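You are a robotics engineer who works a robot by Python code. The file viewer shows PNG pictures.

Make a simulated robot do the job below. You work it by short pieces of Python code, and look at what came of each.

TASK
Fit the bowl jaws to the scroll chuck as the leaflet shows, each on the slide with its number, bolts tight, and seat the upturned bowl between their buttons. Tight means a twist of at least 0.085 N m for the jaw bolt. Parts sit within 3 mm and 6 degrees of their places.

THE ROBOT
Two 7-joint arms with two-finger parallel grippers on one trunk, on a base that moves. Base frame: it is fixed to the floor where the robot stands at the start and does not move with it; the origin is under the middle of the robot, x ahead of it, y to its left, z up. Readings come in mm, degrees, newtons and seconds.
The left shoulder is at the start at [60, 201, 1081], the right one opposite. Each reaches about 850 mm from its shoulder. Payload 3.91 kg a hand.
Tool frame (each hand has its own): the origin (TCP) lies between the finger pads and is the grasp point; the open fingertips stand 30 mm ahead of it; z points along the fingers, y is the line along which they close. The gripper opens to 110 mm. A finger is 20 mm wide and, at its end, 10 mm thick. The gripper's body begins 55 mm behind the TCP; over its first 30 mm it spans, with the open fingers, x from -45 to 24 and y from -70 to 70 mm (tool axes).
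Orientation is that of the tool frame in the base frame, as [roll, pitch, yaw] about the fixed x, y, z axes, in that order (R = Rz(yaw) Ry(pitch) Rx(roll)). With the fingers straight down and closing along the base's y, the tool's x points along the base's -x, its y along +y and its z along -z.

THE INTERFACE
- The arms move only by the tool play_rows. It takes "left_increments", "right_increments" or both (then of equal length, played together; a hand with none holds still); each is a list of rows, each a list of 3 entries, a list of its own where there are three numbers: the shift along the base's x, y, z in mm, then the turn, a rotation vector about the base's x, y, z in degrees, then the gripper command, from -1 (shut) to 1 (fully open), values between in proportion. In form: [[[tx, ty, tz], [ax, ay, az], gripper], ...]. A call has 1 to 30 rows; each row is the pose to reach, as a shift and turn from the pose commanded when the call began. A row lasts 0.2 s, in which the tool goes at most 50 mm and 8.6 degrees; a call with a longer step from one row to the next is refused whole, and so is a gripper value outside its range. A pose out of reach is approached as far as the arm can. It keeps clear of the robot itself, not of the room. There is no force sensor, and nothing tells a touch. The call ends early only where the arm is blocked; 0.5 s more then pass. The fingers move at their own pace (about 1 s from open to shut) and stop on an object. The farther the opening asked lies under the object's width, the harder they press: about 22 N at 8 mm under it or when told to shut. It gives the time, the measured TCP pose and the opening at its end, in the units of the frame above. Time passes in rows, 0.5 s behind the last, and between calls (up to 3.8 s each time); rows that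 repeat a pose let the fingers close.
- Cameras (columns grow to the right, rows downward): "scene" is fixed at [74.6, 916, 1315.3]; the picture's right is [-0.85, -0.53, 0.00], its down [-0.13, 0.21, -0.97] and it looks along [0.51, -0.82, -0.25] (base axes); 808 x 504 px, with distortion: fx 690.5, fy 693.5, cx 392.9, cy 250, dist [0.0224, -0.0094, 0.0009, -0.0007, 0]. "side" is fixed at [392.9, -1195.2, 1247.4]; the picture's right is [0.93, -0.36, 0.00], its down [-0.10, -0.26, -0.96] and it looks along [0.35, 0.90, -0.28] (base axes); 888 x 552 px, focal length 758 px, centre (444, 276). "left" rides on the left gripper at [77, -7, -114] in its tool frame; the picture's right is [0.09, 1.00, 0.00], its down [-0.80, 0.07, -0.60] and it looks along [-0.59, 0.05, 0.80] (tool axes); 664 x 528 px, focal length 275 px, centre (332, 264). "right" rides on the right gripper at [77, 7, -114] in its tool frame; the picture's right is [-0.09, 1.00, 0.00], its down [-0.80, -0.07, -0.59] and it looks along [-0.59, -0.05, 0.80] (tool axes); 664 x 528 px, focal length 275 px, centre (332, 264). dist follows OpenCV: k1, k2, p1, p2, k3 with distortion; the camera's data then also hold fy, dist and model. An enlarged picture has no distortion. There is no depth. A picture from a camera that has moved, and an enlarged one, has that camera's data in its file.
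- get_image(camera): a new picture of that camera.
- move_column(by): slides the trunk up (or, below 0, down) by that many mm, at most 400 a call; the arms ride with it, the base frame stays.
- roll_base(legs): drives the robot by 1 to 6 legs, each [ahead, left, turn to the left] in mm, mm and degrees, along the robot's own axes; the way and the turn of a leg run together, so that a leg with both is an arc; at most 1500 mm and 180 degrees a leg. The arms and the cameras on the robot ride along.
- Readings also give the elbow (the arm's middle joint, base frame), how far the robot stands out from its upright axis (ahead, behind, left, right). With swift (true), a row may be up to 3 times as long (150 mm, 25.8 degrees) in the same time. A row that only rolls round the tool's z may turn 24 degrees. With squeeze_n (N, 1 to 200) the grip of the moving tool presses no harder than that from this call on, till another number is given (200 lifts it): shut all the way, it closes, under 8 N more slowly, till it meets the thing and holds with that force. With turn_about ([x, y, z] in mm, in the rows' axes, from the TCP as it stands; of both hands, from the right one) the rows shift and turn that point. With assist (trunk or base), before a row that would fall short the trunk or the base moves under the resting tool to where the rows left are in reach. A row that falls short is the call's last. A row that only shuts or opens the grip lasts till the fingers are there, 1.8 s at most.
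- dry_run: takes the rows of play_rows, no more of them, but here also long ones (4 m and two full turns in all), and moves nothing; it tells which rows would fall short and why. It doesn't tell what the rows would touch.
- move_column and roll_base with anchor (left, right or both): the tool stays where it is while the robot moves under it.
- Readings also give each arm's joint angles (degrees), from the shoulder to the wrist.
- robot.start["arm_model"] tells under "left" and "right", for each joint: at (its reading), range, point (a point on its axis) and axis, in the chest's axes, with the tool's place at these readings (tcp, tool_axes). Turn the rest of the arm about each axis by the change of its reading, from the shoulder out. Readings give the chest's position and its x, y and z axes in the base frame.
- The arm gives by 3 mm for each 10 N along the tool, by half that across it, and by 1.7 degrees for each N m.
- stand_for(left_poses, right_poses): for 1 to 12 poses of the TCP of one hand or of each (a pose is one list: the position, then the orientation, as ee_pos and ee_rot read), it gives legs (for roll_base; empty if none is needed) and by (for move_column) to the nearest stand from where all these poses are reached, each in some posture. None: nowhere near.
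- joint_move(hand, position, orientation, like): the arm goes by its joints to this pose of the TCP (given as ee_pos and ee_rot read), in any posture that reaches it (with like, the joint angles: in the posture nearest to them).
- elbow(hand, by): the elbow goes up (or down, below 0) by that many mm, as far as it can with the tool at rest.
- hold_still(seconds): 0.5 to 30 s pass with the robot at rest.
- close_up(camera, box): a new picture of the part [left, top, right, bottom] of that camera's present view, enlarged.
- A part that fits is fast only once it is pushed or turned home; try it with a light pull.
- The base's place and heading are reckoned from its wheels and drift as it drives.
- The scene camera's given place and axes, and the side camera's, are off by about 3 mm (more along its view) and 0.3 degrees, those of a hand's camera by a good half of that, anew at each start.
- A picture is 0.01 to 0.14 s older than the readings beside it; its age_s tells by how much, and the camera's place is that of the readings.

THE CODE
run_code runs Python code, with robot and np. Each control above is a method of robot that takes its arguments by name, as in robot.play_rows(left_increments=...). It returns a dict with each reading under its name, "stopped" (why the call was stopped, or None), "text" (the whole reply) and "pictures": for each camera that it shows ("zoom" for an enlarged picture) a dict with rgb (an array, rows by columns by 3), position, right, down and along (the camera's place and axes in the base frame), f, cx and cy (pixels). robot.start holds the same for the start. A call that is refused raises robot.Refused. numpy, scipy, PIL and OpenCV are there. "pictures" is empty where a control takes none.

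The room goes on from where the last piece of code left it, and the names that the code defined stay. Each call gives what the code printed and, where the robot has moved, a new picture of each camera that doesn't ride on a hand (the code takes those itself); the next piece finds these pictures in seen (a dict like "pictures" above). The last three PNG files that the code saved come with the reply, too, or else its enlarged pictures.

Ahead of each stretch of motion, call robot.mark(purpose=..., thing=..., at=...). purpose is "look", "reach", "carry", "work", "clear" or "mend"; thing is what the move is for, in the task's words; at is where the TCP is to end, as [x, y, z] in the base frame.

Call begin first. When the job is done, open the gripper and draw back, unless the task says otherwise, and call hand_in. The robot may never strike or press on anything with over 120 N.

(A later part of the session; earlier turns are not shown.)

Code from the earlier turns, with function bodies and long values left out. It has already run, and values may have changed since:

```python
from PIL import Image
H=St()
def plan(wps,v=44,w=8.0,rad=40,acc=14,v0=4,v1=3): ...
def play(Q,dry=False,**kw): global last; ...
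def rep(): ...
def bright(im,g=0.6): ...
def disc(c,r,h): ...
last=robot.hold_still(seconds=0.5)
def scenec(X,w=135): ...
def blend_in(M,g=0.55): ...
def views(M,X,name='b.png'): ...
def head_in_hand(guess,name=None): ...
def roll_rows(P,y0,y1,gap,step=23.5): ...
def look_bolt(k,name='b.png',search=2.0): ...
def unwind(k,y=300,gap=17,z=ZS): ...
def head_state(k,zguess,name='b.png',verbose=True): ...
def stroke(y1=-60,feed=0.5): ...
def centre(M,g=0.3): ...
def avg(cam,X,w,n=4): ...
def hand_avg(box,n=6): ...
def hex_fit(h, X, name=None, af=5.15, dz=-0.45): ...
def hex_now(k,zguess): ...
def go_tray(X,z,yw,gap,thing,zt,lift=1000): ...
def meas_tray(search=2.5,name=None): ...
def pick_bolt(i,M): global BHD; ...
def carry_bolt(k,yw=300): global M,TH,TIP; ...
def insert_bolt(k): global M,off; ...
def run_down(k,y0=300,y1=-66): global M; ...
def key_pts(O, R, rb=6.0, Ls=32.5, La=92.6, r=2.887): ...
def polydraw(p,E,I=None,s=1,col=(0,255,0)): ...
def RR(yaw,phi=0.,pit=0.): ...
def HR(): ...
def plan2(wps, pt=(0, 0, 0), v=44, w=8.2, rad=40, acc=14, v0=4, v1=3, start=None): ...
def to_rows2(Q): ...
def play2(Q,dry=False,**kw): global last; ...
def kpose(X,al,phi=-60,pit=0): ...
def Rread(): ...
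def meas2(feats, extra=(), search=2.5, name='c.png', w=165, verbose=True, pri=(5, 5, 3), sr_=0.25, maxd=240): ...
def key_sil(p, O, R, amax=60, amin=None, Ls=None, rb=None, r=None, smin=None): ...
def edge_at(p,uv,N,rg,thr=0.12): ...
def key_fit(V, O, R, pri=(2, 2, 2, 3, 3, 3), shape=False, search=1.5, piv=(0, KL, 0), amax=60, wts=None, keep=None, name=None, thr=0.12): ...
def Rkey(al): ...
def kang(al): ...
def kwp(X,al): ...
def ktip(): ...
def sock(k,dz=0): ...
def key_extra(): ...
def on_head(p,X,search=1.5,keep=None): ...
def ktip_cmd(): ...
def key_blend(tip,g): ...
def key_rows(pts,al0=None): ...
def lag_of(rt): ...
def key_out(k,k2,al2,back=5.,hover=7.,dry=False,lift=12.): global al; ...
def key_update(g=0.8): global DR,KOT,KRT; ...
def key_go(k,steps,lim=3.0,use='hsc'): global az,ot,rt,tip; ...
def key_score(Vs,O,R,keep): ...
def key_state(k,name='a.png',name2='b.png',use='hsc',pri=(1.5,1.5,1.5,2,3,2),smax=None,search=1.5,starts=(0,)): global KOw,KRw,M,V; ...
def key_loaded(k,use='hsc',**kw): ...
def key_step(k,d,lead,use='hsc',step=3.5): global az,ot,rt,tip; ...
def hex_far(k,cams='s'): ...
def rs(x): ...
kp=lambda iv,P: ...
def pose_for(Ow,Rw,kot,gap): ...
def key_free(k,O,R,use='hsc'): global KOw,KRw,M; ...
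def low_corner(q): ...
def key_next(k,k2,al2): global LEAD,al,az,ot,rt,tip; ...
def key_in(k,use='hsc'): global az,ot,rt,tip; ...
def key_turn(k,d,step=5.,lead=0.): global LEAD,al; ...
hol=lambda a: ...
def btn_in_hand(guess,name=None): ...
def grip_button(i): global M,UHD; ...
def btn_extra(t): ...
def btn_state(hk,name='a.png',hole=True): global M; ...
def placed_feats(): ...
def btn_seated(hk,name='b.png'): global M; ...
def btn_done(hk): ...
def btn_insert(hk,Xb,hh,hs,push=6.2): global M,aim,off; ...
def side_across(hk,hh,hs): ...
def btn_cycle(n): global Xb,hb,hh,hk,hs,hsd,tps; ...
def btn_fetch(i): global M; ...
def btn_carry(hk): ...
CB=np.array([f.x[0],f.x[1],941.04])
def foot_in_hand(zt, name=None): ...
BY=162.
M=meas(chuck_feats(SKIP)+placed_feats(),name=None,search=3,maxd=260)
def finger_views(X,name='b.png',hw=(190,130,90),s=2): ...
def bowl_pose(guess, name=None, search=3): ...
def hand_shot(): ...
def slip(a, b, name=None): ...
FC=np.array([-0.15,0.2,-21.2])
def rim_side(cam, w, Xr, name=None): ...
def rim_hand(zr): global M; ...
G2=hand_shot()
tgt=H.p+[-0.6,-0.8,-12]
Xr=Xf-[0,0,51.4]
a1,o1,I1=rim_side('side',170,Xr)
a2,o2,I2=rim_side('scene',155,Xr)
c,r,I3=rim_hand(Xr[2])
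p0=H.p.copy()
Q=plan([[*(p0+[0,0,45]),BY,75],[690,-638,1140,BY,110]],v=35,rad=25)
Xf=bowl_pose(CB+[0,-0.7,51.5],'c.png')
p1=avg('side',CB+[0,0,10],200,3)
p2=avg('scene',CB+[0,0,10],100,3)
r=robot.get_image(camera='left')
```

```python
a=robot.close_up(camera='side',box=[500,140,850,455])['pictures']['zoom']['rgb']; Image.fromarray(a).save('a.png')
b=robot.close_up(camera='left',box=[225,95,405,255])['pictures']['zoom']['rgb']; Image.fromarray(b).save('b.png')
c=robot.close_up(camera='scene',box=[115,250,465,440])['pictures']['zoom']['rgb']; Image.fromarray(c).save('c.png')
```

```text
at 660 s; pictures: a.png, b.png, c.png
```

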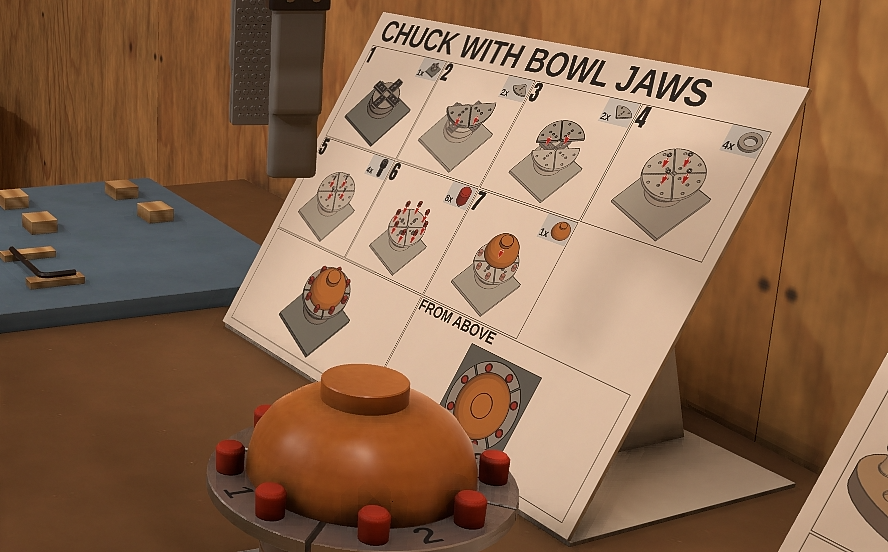

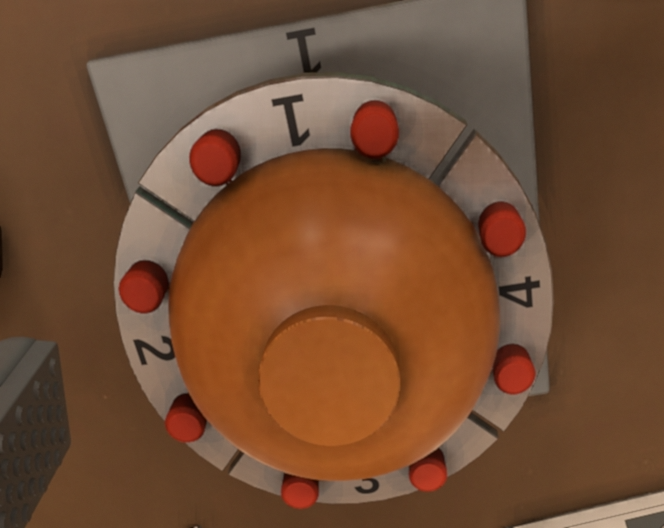

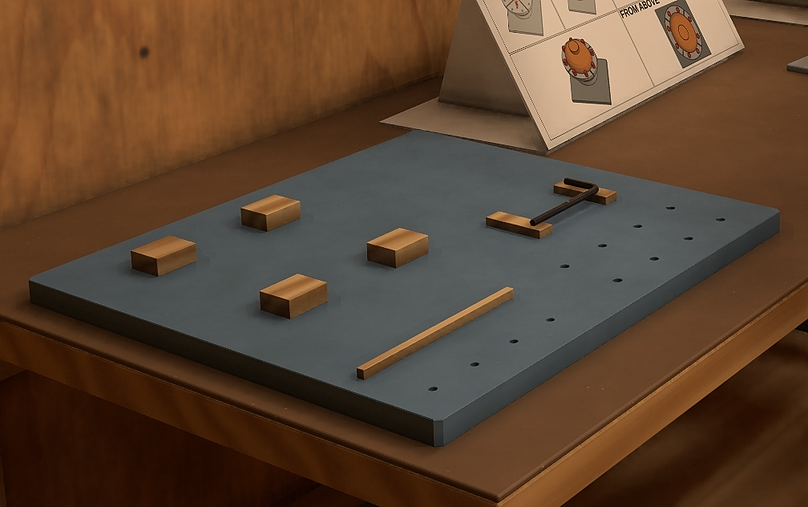

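Request:
hand_in()

```text
Handed in.
```

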